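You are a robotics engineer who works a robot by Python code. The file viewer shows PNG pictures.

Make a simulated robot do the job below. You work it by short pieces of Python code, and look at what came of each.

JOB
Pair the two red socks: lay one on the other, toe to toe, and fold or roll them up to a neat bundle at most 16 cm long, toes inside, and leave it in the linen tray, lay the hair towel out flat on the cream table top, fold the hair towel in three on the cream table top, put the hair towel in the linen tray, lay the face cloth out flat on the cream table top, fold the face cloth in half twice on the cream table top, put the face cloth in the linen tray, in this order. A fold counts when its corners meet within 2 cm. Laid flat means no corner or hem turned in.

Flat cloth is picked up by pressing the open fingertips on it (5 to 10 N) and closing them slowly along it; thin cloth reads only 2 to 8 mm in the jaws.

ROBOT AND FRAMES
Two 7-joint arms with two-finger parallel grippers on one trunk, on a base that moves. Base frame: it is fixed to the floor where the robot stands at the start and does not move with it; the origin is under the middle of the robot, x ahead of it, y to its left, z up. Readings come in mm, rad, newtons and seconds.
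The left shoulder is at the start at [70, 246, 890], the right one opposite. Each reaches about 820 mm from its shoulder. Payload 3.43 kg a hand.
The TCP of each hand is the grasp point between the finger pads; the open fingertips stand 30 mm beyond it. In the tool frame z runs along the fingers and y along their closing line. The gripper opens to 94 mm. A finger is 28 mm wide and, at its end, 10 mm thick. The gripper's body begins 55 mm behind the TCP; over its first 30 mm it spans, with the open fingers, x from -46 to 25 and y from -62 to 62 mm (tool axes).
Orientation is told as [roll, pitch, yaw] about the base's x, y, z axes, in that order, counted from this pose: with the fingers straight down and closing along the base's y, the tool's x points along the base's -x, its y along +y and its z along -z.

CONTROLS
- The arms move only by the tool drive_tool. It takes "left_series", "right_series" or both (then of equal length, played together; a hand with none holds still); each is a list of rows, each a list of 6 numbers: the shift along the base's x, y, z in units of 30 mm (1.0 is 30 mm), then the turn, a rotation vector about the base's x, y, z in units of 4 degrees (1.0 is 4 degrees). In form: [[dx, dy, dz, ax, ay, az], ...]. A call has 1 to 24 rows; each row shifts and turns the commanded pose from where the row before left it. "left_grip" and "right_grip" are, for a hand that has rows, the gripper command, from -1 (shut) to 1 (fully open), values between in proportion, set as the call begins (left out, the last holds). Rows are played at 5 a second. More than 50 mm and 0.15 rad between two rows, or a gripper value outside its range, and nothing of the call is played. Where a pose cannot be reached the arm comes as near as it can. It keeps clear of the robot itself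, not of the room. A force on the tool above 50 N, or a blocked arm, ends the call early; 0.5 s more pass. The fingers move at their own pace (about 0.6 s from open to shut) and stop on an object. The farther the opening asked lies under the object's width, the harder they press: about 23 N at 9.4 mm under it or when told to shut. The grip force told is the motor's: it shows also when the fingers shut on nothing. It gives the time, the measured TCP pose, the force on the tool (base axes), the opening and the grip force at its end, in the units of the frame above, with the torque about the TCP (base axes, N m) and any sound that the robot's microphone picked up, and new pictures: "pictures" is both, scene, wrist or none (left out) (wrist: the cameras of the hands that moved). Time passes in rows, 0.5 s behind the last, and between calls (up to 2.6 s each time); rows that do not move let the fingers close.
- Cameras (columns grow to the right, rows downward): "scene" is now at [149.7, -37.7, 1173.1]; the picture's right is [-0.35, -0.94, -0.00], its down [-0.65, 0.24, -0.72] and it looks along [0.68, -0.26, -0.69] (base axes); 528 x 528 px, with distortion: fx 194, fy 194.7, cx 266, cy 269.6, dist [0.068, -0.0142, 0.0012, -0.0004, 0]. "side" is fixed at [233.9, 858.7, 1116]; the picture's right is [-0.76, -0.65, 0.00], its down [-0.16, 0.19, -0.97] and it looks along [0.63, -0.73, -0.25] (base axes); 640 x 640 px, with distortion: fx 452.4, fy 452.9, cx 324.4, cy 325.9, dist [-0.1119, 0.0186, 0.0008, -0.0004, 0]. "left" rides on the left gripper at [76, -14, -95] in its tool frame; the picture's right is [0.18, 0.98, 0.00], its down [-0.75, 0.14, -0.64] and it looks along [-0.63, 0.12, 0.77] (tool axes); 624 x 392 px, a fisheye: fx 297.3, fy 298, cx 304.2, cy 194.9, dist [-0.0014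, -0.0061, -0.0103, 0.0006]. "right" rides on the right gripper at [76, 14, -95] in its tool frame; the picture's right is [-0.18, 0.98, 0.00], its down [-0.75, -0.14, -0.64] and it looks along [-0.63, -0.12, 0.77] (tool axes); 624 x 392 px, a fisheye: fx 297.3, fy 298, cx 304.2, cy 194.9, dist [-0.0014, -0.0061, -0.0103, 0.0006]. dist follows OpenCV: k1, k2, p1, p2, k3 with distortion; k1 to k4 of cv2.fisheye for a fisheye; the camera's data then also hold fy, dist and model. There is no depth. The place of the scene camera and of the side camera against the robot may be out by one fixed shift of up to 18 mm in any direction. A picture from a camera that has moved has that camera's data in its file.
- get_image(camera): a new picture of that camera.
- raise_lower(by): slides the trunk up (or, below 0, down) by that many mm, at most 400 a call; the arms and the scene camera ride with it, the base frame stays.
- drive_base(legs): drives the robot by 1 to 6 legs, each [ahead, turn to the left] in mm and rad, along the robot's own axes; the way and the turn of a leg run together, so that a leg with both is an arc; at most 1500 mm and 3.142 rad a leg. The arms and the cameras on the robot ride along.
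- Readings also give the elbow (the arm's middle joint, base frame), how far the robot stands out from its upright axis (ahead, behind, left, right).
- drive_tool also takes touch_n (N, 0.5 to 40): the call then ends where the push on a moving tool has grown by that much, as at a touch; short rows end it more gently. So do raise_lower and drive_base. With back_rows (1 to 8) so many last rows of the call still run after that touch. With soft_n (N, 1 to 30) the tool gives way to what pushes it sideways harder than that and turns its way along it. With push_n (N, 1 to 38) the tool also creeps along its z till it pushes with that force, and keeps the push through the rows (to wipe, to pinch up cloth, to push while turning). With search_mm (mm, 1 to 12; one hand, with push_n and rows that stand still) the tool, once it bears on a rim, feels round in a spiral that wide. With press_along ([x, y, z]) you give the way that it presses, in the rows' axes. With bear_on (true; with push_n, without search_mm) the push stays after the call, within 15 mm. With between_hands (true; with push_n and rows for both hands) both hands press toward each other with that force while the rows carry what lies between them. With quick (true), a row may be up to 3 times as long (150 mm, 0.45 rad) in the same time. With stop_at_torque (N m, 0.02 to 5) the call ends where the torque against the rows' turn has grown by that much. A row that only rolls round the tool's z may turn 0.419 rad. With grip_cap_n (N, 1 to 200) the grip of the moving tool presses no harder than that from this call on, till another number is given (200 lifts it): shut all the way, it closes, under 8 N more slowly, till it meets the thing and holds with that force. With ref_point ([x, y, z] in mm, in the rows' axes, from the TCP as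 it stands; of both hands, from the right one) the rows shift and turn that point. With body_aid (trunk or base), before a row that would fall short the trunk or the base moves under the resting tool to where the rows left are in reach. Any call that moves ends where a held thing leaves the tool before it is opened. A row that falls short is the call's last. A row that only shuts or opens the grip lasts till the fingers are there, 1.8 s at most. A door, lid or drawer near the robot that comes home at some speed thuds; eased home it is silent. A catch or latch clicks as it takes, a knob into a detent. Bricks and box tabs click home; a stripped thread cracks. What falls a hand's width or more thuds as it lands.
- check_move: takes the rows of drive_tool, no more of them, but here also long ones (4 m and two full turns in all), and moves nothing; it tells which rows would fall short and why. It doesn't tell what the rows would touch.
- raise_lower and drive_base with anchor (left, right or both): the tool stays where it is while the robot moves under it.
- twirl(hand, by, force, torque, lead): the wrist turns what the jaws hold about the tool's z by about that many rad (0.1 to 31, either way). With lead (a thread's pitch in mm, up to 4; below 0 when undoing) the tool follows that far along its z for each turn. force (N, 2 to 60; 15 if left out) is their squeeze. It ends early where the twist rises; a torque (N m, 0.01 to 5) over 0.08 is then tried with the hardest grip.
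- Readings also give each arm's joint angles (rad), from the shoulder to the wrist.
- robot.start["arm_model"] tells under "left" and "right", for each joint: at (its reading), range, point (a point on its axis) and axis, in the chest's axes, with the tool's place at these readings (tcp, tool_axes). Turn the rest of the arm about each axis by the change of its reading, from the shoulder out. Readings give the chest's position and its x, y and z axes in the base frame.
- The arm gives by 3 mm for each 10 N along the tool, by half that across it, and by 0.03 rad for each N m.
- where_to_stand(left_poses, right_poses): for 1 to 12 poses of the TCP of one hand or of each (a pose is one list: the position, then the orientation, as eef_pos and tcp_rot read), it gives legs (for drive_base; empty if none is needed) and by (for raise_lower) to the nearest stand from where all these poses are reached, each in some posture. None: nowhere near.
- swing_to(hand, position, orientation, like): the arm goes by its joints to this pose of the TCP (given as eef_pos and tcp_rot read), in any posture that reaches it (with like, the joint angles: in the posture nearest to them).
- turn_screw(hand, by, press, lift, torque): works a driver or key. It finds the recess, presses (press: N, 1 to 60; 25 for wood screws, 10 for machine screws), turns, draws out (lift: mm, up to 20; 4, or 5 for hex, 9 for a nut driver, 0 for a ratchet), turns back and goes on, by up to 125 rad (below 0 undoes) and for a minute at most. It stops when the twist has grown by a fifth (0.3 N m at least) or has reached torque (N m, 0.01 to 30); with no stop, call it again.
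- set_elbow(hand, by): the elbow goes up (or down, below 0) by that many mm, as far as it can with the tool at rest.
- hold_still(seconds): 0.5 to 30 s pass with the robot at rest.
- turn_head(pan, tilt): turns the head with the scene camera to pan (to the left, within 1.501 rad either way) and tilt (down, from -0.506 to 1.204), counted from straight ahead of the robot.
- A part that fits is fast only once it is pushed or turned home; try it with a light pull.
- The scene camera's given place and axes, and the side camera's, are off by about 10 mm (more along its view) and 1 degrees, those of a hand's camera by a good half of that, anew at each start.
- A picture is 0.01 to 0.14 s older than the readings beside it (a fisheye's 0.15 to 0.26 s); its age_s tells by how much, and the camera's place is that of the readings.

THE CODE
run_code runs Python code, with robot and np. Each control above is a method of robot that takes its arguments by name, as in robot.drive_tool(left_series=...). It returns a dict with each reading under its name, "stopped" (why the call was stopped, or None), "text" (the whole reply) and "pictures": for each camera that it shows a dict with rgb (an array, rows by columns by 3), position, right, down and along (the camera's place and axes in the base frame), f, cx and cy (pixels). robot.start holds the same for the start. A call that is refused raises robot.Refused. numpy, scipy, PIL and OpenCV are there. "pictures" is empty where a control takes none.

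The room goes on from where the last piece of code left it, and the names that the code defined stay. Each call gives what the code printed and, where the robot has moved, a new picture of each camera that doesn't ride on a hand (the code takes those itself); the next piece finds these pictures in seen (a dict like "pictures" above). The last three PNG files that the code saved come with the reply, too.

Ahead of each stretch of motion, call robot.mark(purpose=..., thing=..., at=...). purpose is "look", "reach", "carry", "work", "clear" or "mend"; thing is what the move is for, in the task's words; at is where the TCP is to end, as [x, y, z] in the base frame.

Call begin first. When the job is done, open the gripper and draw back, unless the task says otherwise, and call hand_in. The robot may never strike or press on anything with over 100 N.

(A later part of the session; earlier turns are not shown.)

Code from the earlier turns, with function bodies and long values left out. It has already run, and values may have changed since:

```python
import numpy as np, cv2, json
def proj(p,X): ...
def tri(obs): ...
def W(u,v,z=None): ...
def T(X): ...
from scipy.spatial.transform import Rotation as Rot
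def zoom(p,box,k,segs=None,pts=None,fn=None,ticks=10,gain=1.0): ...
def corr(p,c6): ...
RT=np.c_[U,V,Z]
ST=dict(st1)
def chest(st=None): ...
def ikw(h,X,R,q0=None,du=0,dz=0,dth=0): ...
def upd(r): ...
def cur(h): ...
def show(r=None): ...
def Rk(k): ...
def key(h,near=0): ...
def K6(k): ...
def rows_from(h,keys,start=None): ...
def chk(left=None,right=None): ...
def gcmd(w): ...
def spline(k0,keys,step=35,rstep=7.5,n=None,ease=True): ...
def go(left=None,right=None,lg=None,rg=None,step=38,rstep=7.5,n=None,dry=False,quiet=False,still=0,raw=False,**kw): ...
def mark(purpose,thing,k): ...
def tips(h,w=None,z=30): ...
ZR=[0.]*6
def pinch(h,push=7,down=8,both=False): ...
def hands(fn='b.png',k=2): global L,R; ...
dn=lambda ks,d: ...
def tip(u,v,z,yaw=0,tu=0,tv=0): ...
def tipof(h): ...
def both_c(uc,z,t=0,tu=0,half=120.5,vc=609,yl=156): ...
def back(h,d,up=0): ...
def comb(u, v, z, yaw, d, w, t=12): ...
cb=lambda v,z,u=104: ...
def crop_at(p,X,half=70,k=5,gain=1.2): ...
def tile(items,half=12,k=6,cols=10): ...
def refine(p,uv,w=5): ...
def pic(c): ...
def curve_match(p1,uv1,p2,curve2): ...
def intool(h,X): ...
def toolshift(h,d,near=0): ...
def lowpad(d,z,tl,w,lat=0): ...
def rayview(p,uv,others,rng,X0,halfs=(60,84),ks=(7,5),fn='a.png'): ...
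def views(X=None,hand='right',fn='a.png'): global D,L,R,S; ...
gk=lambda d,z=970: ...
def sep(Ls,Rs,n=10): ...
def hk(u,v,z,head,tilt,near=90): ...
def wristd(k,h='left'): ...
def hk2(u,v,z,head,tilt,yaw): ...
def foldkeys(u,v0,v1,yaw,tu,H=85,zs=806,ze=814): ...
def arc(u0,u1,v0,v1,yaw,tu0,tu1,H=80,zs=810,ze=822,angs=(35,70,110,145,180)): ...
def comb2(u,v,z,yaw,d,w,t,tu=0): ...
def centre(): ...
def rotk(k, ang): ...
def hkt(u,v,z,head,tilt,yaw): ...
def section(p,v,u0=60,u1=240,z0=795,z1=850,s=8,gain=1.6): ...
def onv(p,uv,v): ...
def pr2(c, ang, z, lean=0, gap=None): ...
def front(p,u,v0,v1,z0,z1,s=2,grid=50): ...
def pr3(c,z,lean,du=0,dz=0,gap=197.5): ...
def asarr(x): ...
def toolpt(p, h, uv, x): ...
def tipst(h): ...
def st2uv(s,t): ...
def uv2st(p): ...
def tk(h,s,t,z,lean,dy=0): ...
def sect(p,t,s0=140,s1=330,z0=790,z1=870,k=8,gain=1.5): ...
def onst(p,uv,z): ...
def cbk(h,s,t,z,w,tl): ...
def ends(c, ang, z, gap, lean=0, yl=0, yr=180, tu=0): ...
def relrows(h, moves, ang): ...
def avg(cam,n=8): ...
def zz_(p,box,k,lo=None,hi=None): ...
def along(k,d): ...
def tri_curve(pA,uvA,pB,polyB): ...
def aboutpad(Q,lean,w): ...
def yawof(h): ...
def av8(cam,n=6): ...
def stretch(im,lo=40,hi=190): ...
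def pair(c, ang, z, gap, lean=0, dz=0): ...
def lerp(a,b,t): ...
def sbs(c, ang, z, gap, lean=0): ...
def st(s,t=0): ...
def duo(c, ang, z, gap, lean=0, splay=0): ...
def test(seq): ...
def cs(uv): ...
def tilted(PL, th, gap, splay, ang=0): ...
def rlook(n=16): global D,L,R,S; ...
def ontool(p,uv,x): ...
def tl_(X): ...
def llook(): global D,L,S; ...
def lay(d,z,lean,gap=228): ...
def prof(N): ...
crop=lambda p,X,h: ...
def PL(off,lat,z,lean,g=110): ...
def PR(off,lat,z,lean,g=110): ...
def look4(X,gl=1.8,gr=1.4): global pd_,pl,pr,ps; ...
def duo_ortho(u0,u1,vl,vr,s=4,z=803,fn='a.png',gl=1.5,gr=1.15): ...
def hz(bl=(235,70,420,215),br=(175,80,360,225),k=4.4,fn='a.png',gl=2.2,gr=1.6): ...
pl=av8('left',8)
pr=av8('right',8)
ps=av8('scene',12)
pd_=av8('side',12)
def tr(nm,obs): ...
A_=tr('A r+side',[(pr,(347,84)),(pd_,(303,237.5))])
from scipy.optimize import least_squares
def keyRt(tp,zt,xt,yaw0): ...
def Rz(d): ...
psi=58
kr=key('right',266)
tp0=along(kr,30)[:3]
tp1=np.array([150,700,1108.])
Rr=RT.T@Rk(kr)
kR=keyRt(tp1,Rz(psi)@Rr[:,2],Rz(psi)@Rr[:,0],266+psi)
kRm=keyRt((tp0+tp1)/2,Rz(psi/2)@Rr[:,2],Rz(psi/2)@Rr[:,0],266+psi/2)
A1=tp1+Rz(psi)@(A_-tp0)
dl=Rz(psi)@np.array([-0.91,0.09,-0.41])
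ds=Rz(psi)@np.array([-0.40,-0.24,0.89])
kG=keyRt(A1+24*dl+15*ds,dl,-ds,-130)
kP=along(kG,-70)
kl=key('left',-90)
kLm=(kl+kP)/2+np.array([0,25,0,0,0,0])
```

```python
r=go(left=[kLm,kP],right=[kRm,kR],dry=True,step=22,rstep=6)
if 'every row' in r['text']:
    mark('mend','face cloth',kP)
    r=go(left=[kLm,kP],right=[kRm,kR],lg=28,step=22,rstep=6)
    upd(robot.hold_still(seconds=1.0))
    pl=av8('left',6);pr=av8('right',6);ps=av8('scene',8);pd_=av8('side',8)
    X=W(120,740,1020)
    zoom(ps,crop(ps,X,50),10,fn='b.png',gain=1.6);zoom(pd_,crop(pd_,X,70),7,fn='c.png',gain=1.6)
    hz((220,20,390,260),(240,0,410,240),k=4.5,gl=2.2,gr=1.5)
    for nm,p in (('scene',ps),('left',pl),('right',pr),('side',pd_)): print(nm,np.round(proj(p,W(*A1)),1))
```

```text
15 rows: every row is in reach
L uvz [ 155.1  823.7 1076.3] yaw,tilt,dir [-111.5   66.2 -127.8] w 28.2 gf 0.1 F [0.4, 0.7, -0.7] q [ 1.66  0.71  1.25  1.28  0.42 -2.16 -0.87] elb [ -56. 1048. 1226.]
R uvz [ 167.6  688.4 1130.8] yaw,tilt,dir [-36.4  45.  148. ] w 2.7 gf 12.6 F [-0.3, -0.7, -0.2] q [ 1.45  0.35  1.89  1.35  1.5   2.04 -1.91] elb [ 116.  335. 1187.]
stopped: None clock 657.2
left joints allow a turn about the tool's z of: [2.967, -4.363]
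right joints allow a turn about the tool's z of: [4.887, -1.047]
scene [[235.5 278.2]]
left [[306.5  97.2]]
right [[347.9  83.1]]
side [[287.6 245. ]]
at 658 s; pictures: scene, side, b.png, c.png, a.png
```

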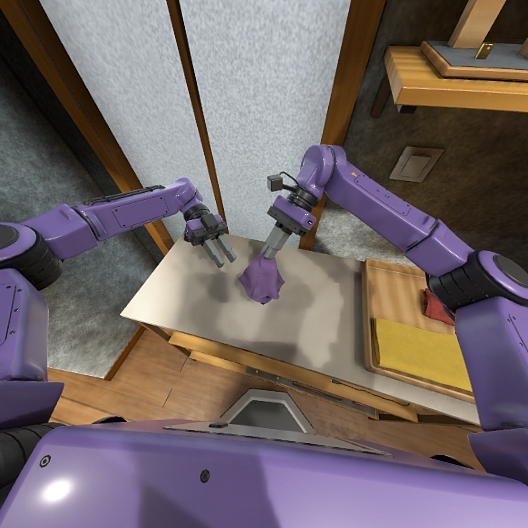

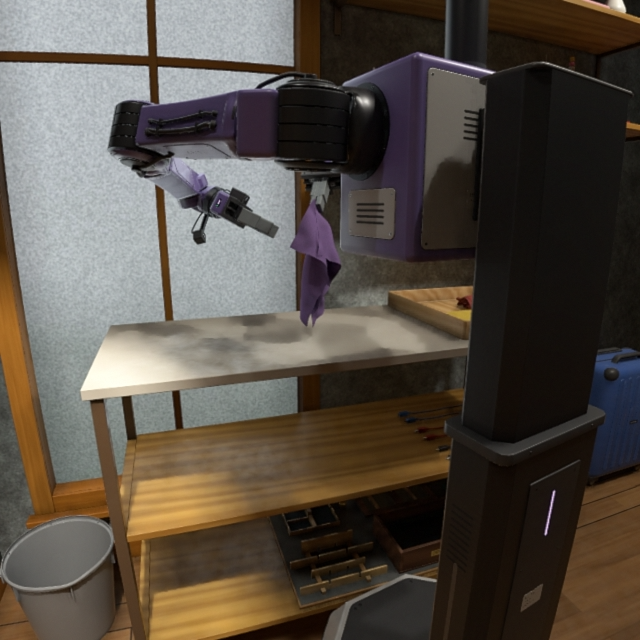

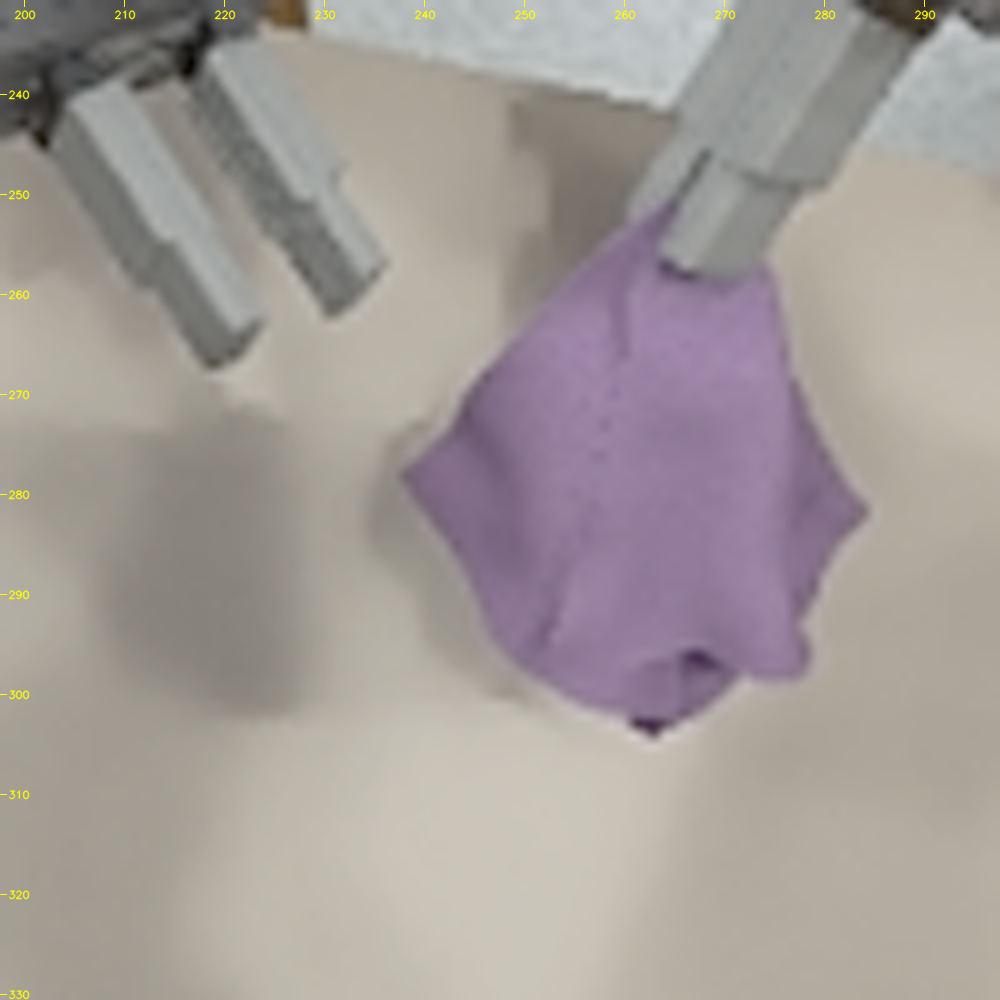

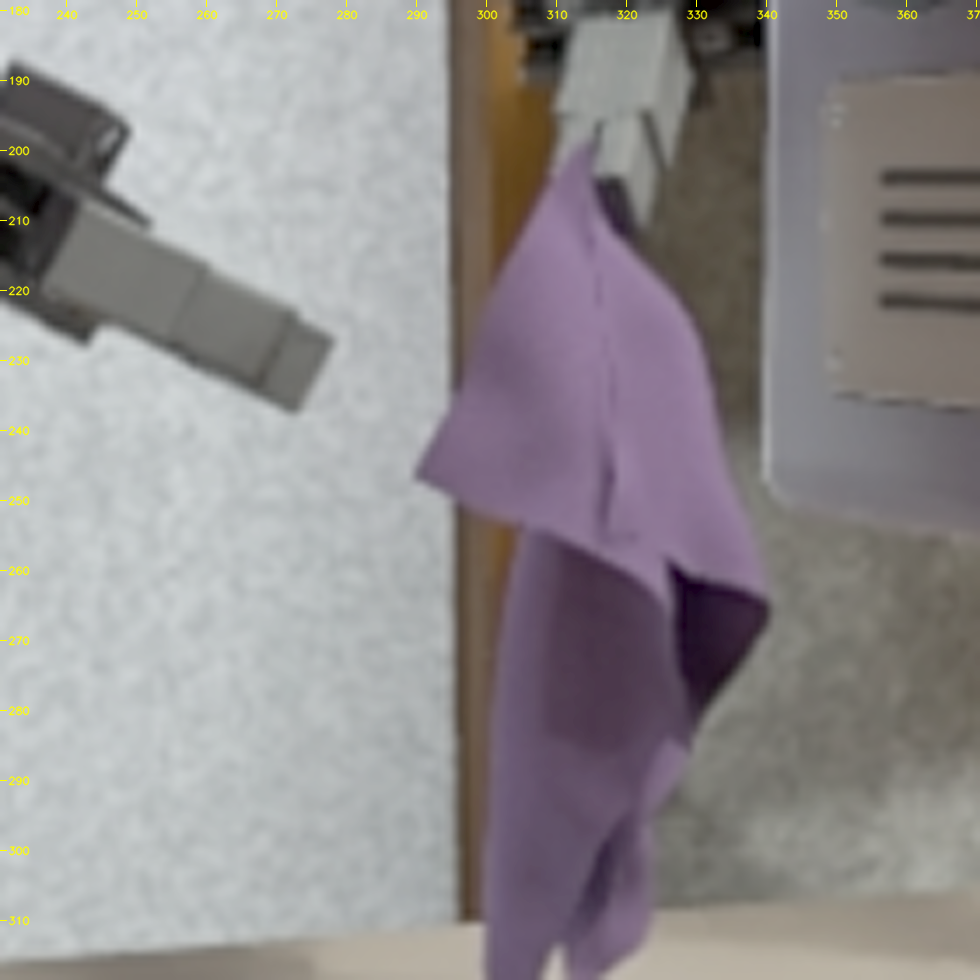

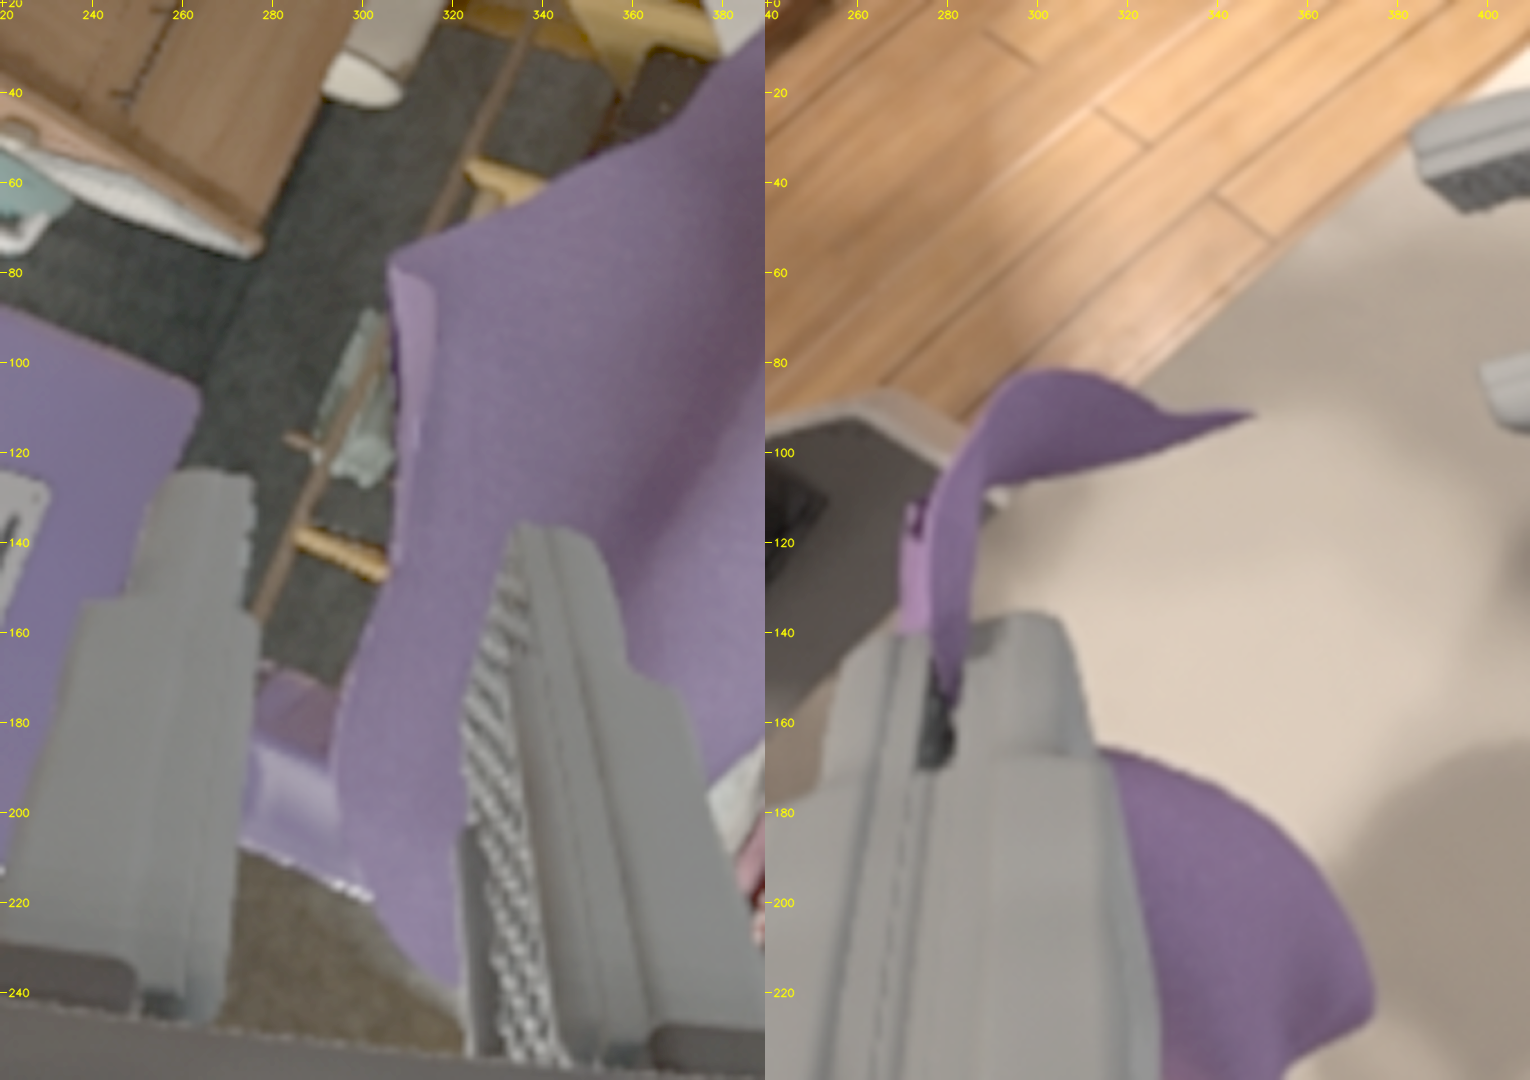

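```python
A2=tr('A',[(pr,(348.5,91.5)),(pd_,(289.8,246.2)),(ps,(237.5,278)),(pl,(316,87))])
H1=tr('long hem',[(pd_,(305,253.5)),(pr,(300,106))])
H2=tr('short hem',[(pd_,(299.5,223)),(pr,(303,81.5))])
dl=(H1-A2)/np.linalg.norm(H1-A2);ds=(H2-A2)/np.linalg.norm(H2-A2)
print(dl.round(2),ds.round(2),dl@ds)
Rl=RT.T@Rk(key('left',-111));print(Rl.T@dl,Rl.T@ds,Rl.T@(A2-along(key('left',-111),30)[:3]))
```

```text
A [ 116.1  770.1 1026.5] [0.5 1.4 0.6 5.9]
long hem [  92.7  738.3 1014.6] [1.3 3.3]
short hem [ 108.5  744.4 1077.6] [1.7 5.7]
[-0.57 -0.77 -0.29] [-0.13 -0.44  0.89] 0.16085994599925924
[-0.12193125 -0.01054517  0.99248253] [-0.99265952 -0.11451284  0.03890866] [17.38954904  7.16036706 50.84747369]
at 658 s; pictures: none, as the robot has not moved
```

```python
k0=key('left',-111)
k1=k0.copy();k1[:3]+=Rl@np.array([2,5.5,35]);k2=k0.copy();k2[:3]+=Rl@np.array([2.5,5.5,75])
r=go(left=[k1,k2],dry=True,step=16)
if 'every row' in r['text']:
    mark('mend','face cloth',k2)
    r=go(left=[k1,k2],step=16)
    pl=av8('left',6);pr=av8('right',6);ps=av8('scene',8);pd_=av8('side',8)
    X=W(110,755,1030)
    zoom(ps,crop(ps,X,35),12,fn='b.png',gain=1.6);zoom(pd_,crop(pd_,X,45),9,fn='c.png',gain=1.6)
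    hz((220,40,390,260),(250,20,420,240),k=4.5,gl=2.2,gr=1.5)
```

```text
6 rows: every row is in reach
L uvz [ 118.7  768.2 1040.6] yaw,tilt,dir [-111.5   66.2 -127.8] w 28.2 gf 0.1 F [-0.4, -1.2, 0.2] q [ 1.62  0.74  1.24  1.51  0.22 -1.85 -1.  ] elb [ -61. 1054. 1213.]
R uvz [ 167.5  688.4 1130.9] yaw,tilt,dir [-36.4  45.  148. ] w 2.7 gf 12.4 F [-0.2, -0.2, -1.1] q [ 1.45  0.35  1.89  1.35  1.5   2.04 -1.91] elb [ 116.  335. 1187.]
stopped: None clock 659.9
left joints allow a turn about the tool's z of: [2.967, -4.712]
at 660 s; pictures: scene, side, b.png, c.png, a.png
```

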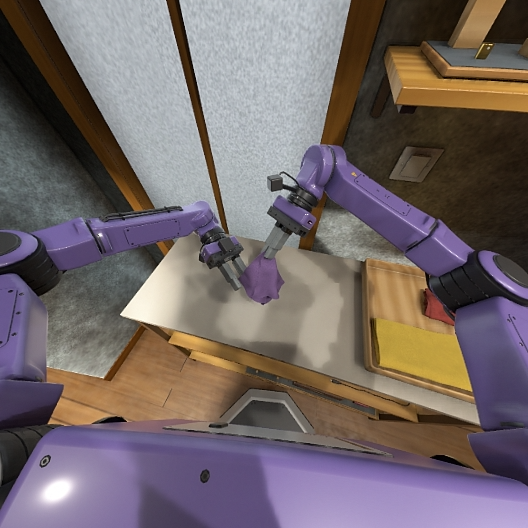

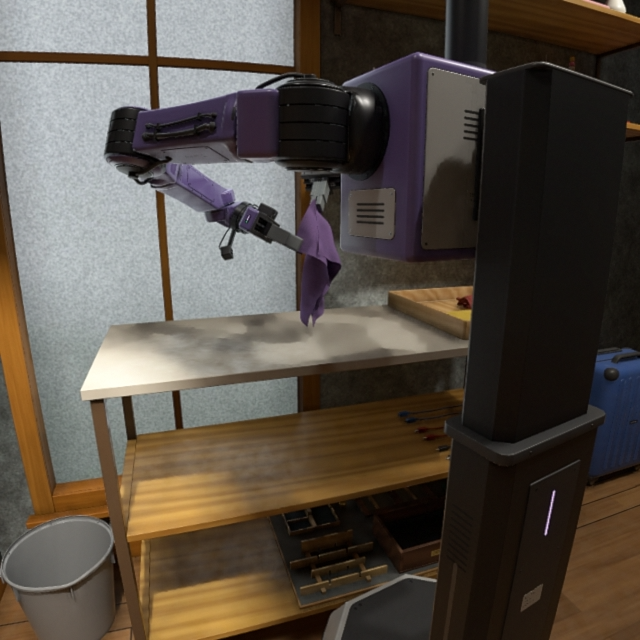

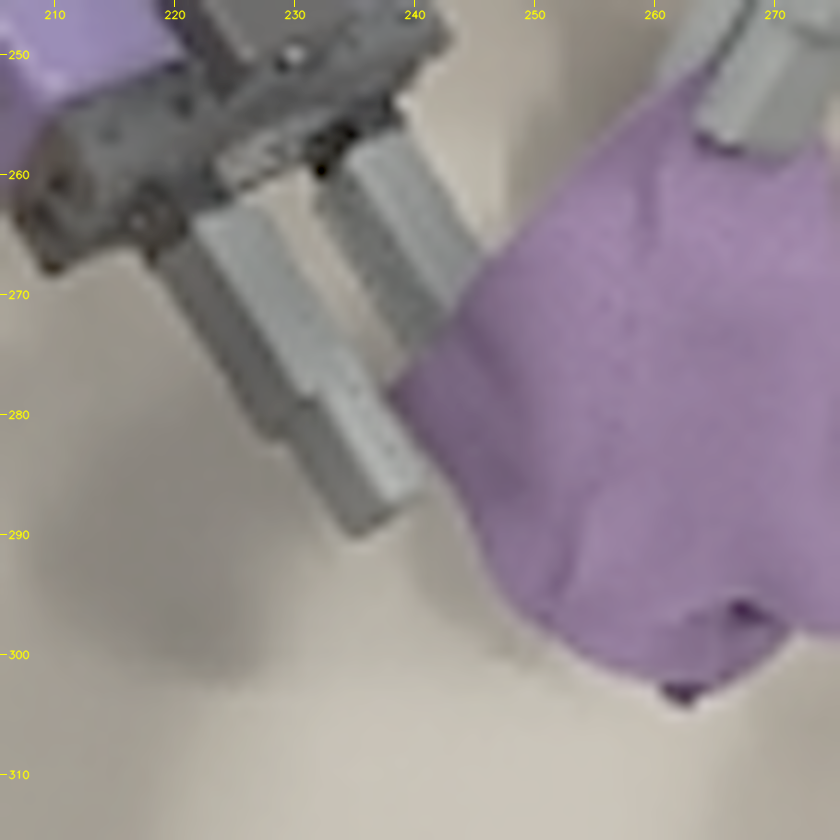

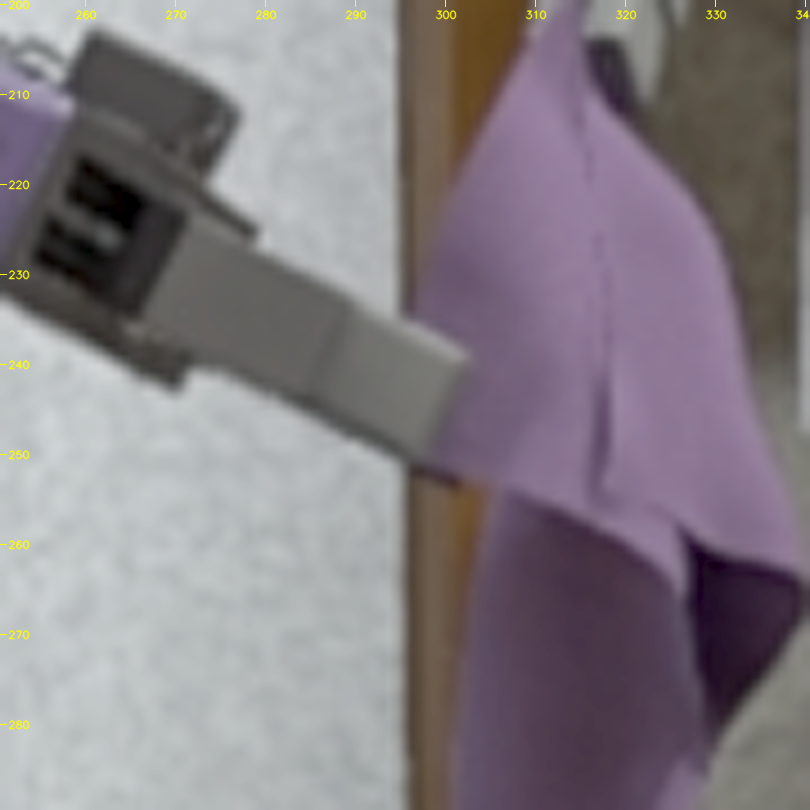

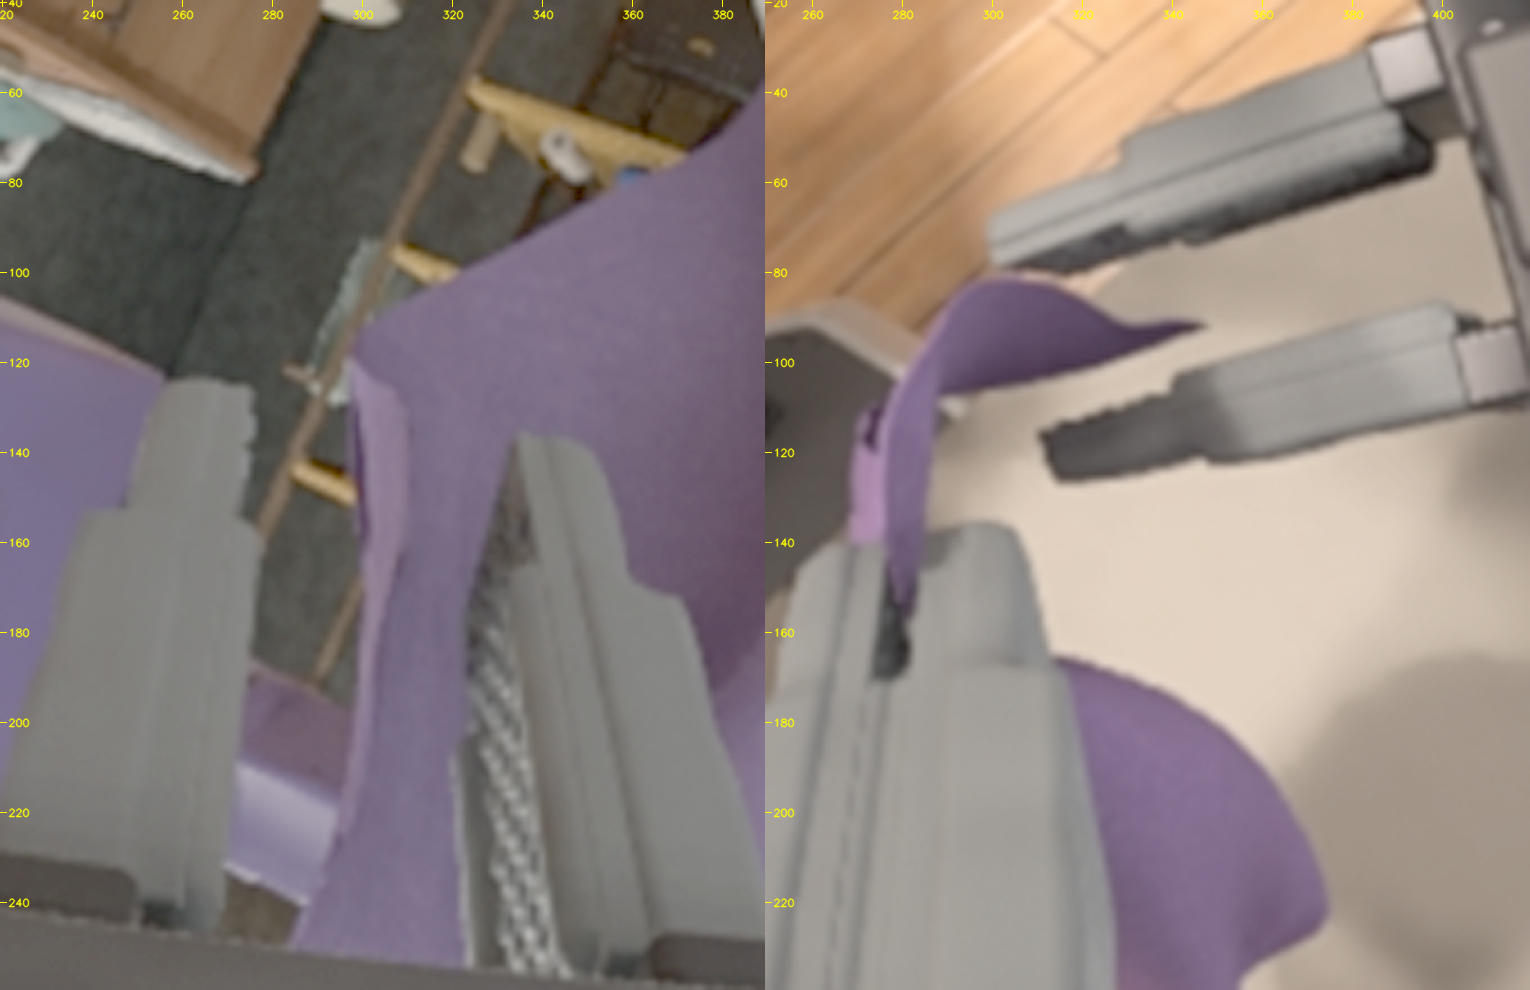

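```python
r=upd(robot.drive_tool(left_series=[ZR]*3,left_grip=-1,grip_cap_n=200));show(r)
L1=[tip(122,772,1100,-104,-24,-42)];R1=[tip(152,690,1098,300,-25,38)]
L2=[tip(140,765,1140,-97,-12,-22),tip(165,740,1158,-90,0,0)]
R2=[tip(170,635,1100,280,-9,48),tip(168,570,1010,270,0,62)]
print(test([(L1[0],R1[0])]+list(zip(L2,R2))))
if ST['left_grip_width']<2.2 and ST['left_gripper_force']>8 and 'every row' in test([(L1[0],R1[0])]+list(zip(L2,R2))):
    mark('mend','face cloth',L2[-1])
    r=go(left=L1,right=R1,step=24,rstep=7)
    r=go(left=L2,right=R2,rg=28,step=24,rstep=7)
    upd(robot.hold_still(seconds=1.0))
    pl=av8('left',6);pr=av8('right',6);ps=av8('scene',8);pd_=av8('side',8)
    X=W(165,720,990)
    zoom(ps,crop(ps,X,55),9,fn='b.png',gain=1.6);zoom(pd_,crop(pd_,X,85),6,fn='c.png',gain=1.6)
    hands('h.png')
```

```text
L uvz [ 118.8  768.2 1040.4] yaw,tilt,dir [-111.5   66.4 -127.8] w 5.5 gf 23.1 F [0.8, -0.1, -0.4] q [ 1.62  0.74  1.24  1.51  0.22 -1.85 -1.  ] elb [ -61. 1054. 1213.]
R uvz [ 167.6  688.4 1130.8] yaw,tilt,dir [-36.4  45.  147.9] w 2.7 gf 13.3 F [0.0, 0.2, -0.3] q [ 1.45  0.35  1.89  1.35  1.5   2.04 -1.91] elb [ 116.  335. 1187.]
stopped: None clock 660.9
left joints allow a turn about the tool's z of: [2.967, -4.712]
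every row is in reach
at 661 s; pictures: scene, side
```

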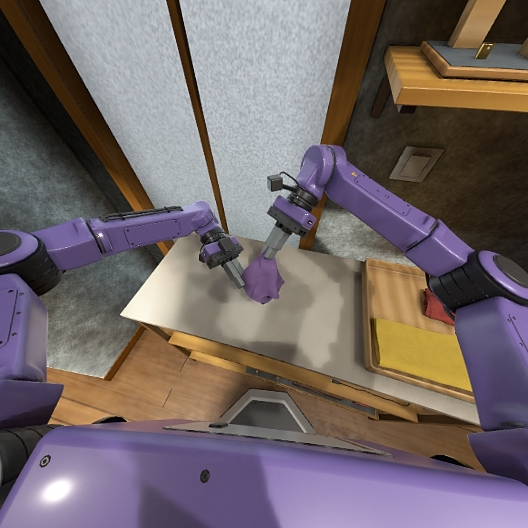

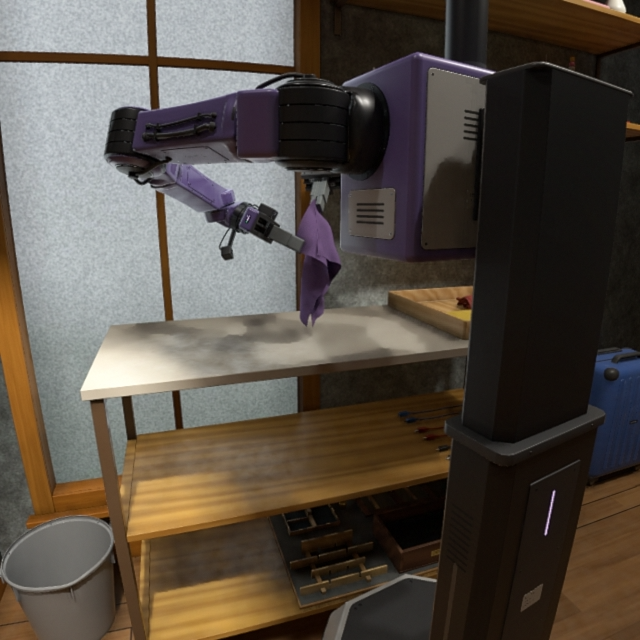

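```python
r=upd(robot.hold_still(seconds=0.6));show(r)
pl=av8('left',6);pr=av8('right',6);ps=av8('scene',8);pd_=av8('side',8)
X=W(110,755,1030)
zoom(ps,crop(ps,X,35),12,fn='b.png',gain=1.6);zoom(pd_,crop(pd_,X,45),9,fn='c.png',gain=1.6)
hz((250,80,370,240),(260,40,400,200),k=6,gl=2.4,gr=1.5)
```

```text
L uvz [ 118.8  768.1 1040.4] yaw,tilt,dir [-111.5   66.4 -127.8] w 5.5 gf 23.4 F [-0.6, -0.1, 0.4] q [ 1.62  0.74  1.24  1.51  0.22 -1.85 -1.  ] elb [ -61. 1054. 1213.]
R uvz [ 167.6  688.4 1130.8] yaw,tilt,dir [-36.4  45.  147.9] w 2.7 gf 12.5 F [-0.5, 0.3, -1.0] q [ 1.45  0.35  1.89  1.35  1.5   2.04 -1.91] elb [ 116.  335. 1187.]
stopped: None clock 661.6
at 662 s; pictures: scene, side, b.png, c.png, a.png
```

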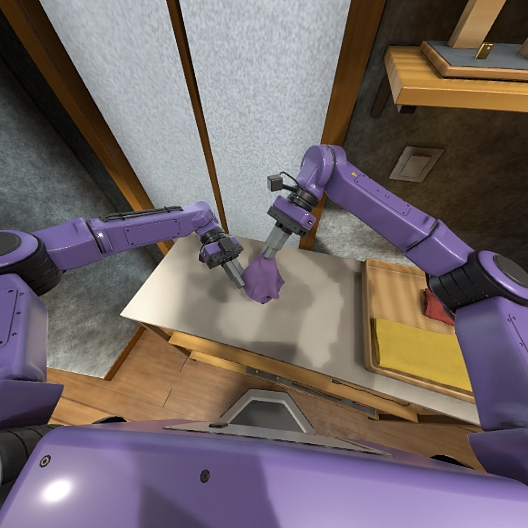

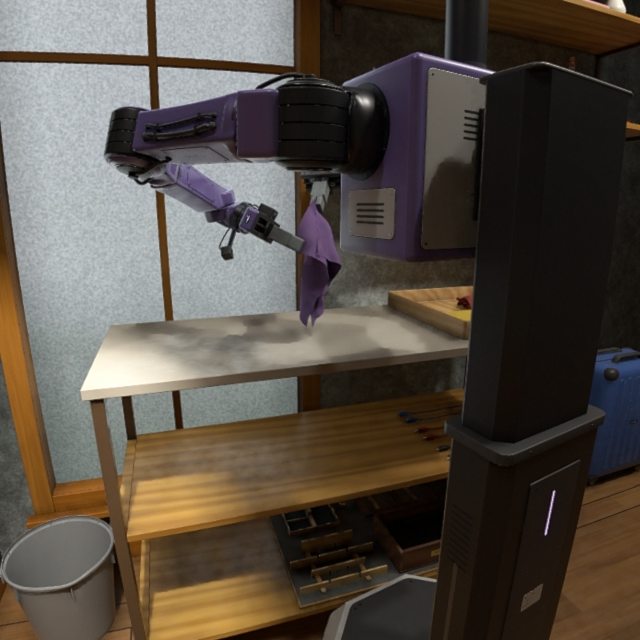

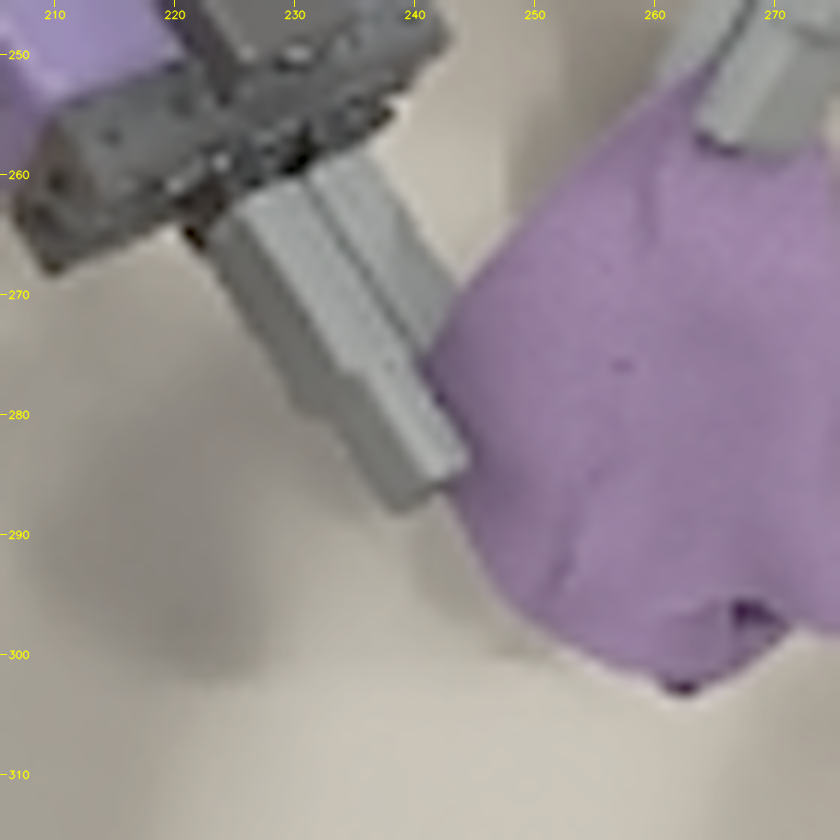

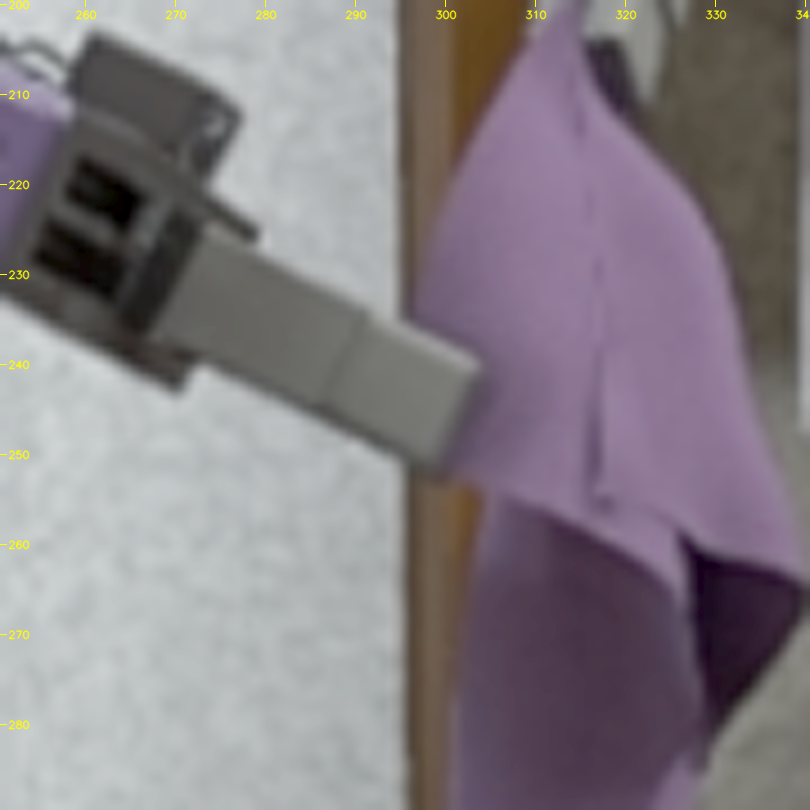

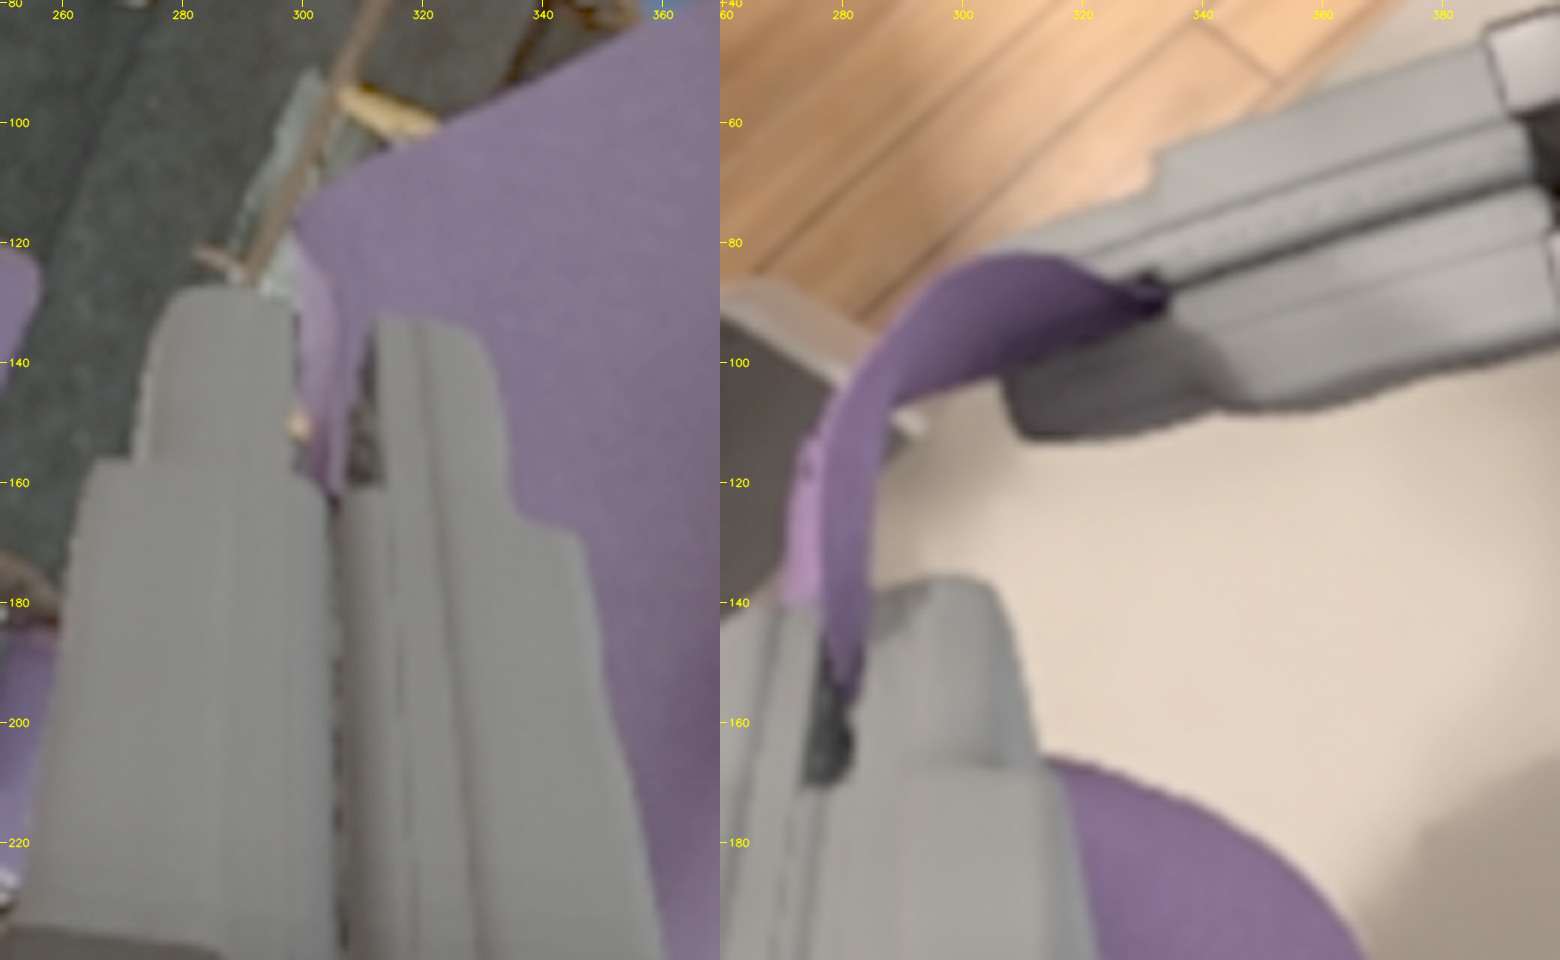

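```python
mark('mend','face cloth',L2[-1])
r=go(left=L1,right=R1,step=24,rstep=7)
if ST['left_grip_width']>1.0:
    r=go(left=L2,right=R2,rg=28,step=24,rstep=7)
    upd(robot.hold_still(seconds=1.0))
pl=av8('left',6);pr=av8('right',6);ps=av8('scene',8);pd_=av8('side',8)
X=W(165,720,990)
zoom(ps,crop(ps,X,55),9,fn='b.png',gain=1.6);zoom(pd_,crop(pd_,X,85),6,fn='c.png',gain=1.6)
hands('h.png')
```

```text
L uvz [ 132.   790.4 1121.5] yaw,tilt,dir [-104.    48.3 -119.8] w 5.4 gf 22.9 F [-0.7, -0.3, -0.4] q [ 1.91  0.85  1.24  1.66  0.04 -1.77 -0.77] elb [ -94. 1073. 1271.]
R uvz [ 163.9  672.9 1119.2] yaw,tilt,dir [-59.7  45.6 123.3] w 2.7 gf 13.0 F [0.5, -0.5, 0.5] q [ 1.27  0.56  2.05  1.7   1.46  1.69 -1.34] elb [ 100.  271. 1148.]
stopped: None clock 663.4
left joints allow a turn about the tool's z of: [3.142, -4.538]
right joints allow a turn about the tool's z of: [4.363, -1.571]
L uvz [ 164.3  739.6 1189.1] yaw,tilt,dir [-90.1   0.2  33.6] w 5.1 gf 22.6 F [-0.2, 0.5, -0.7] q [ 2.33  0.45  1.14  1.67 -0.36 -1.78 -0.16] elb [ -73.  976. 1392.]
R uvz [ 168.8  543.6 1023.7] yaw,tilt,dir [-90.5  61.7  89.9] w 28.2 gf 0.0 F [0.1, -0.1, -0.3] q [ 0.69  1.24  2.21  2.14  1.85  0.83 -1.19] elb [ -37.  110. 1135.]
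stopped: None clock 666.3
left joints allow a turn about the tool's z of: [3.665, -4.014]
right joints allow a turn about the tool's z of: [4.189, -1.745]
at 669 s; pictures: scene, side, b.png, c.png, h.png
```

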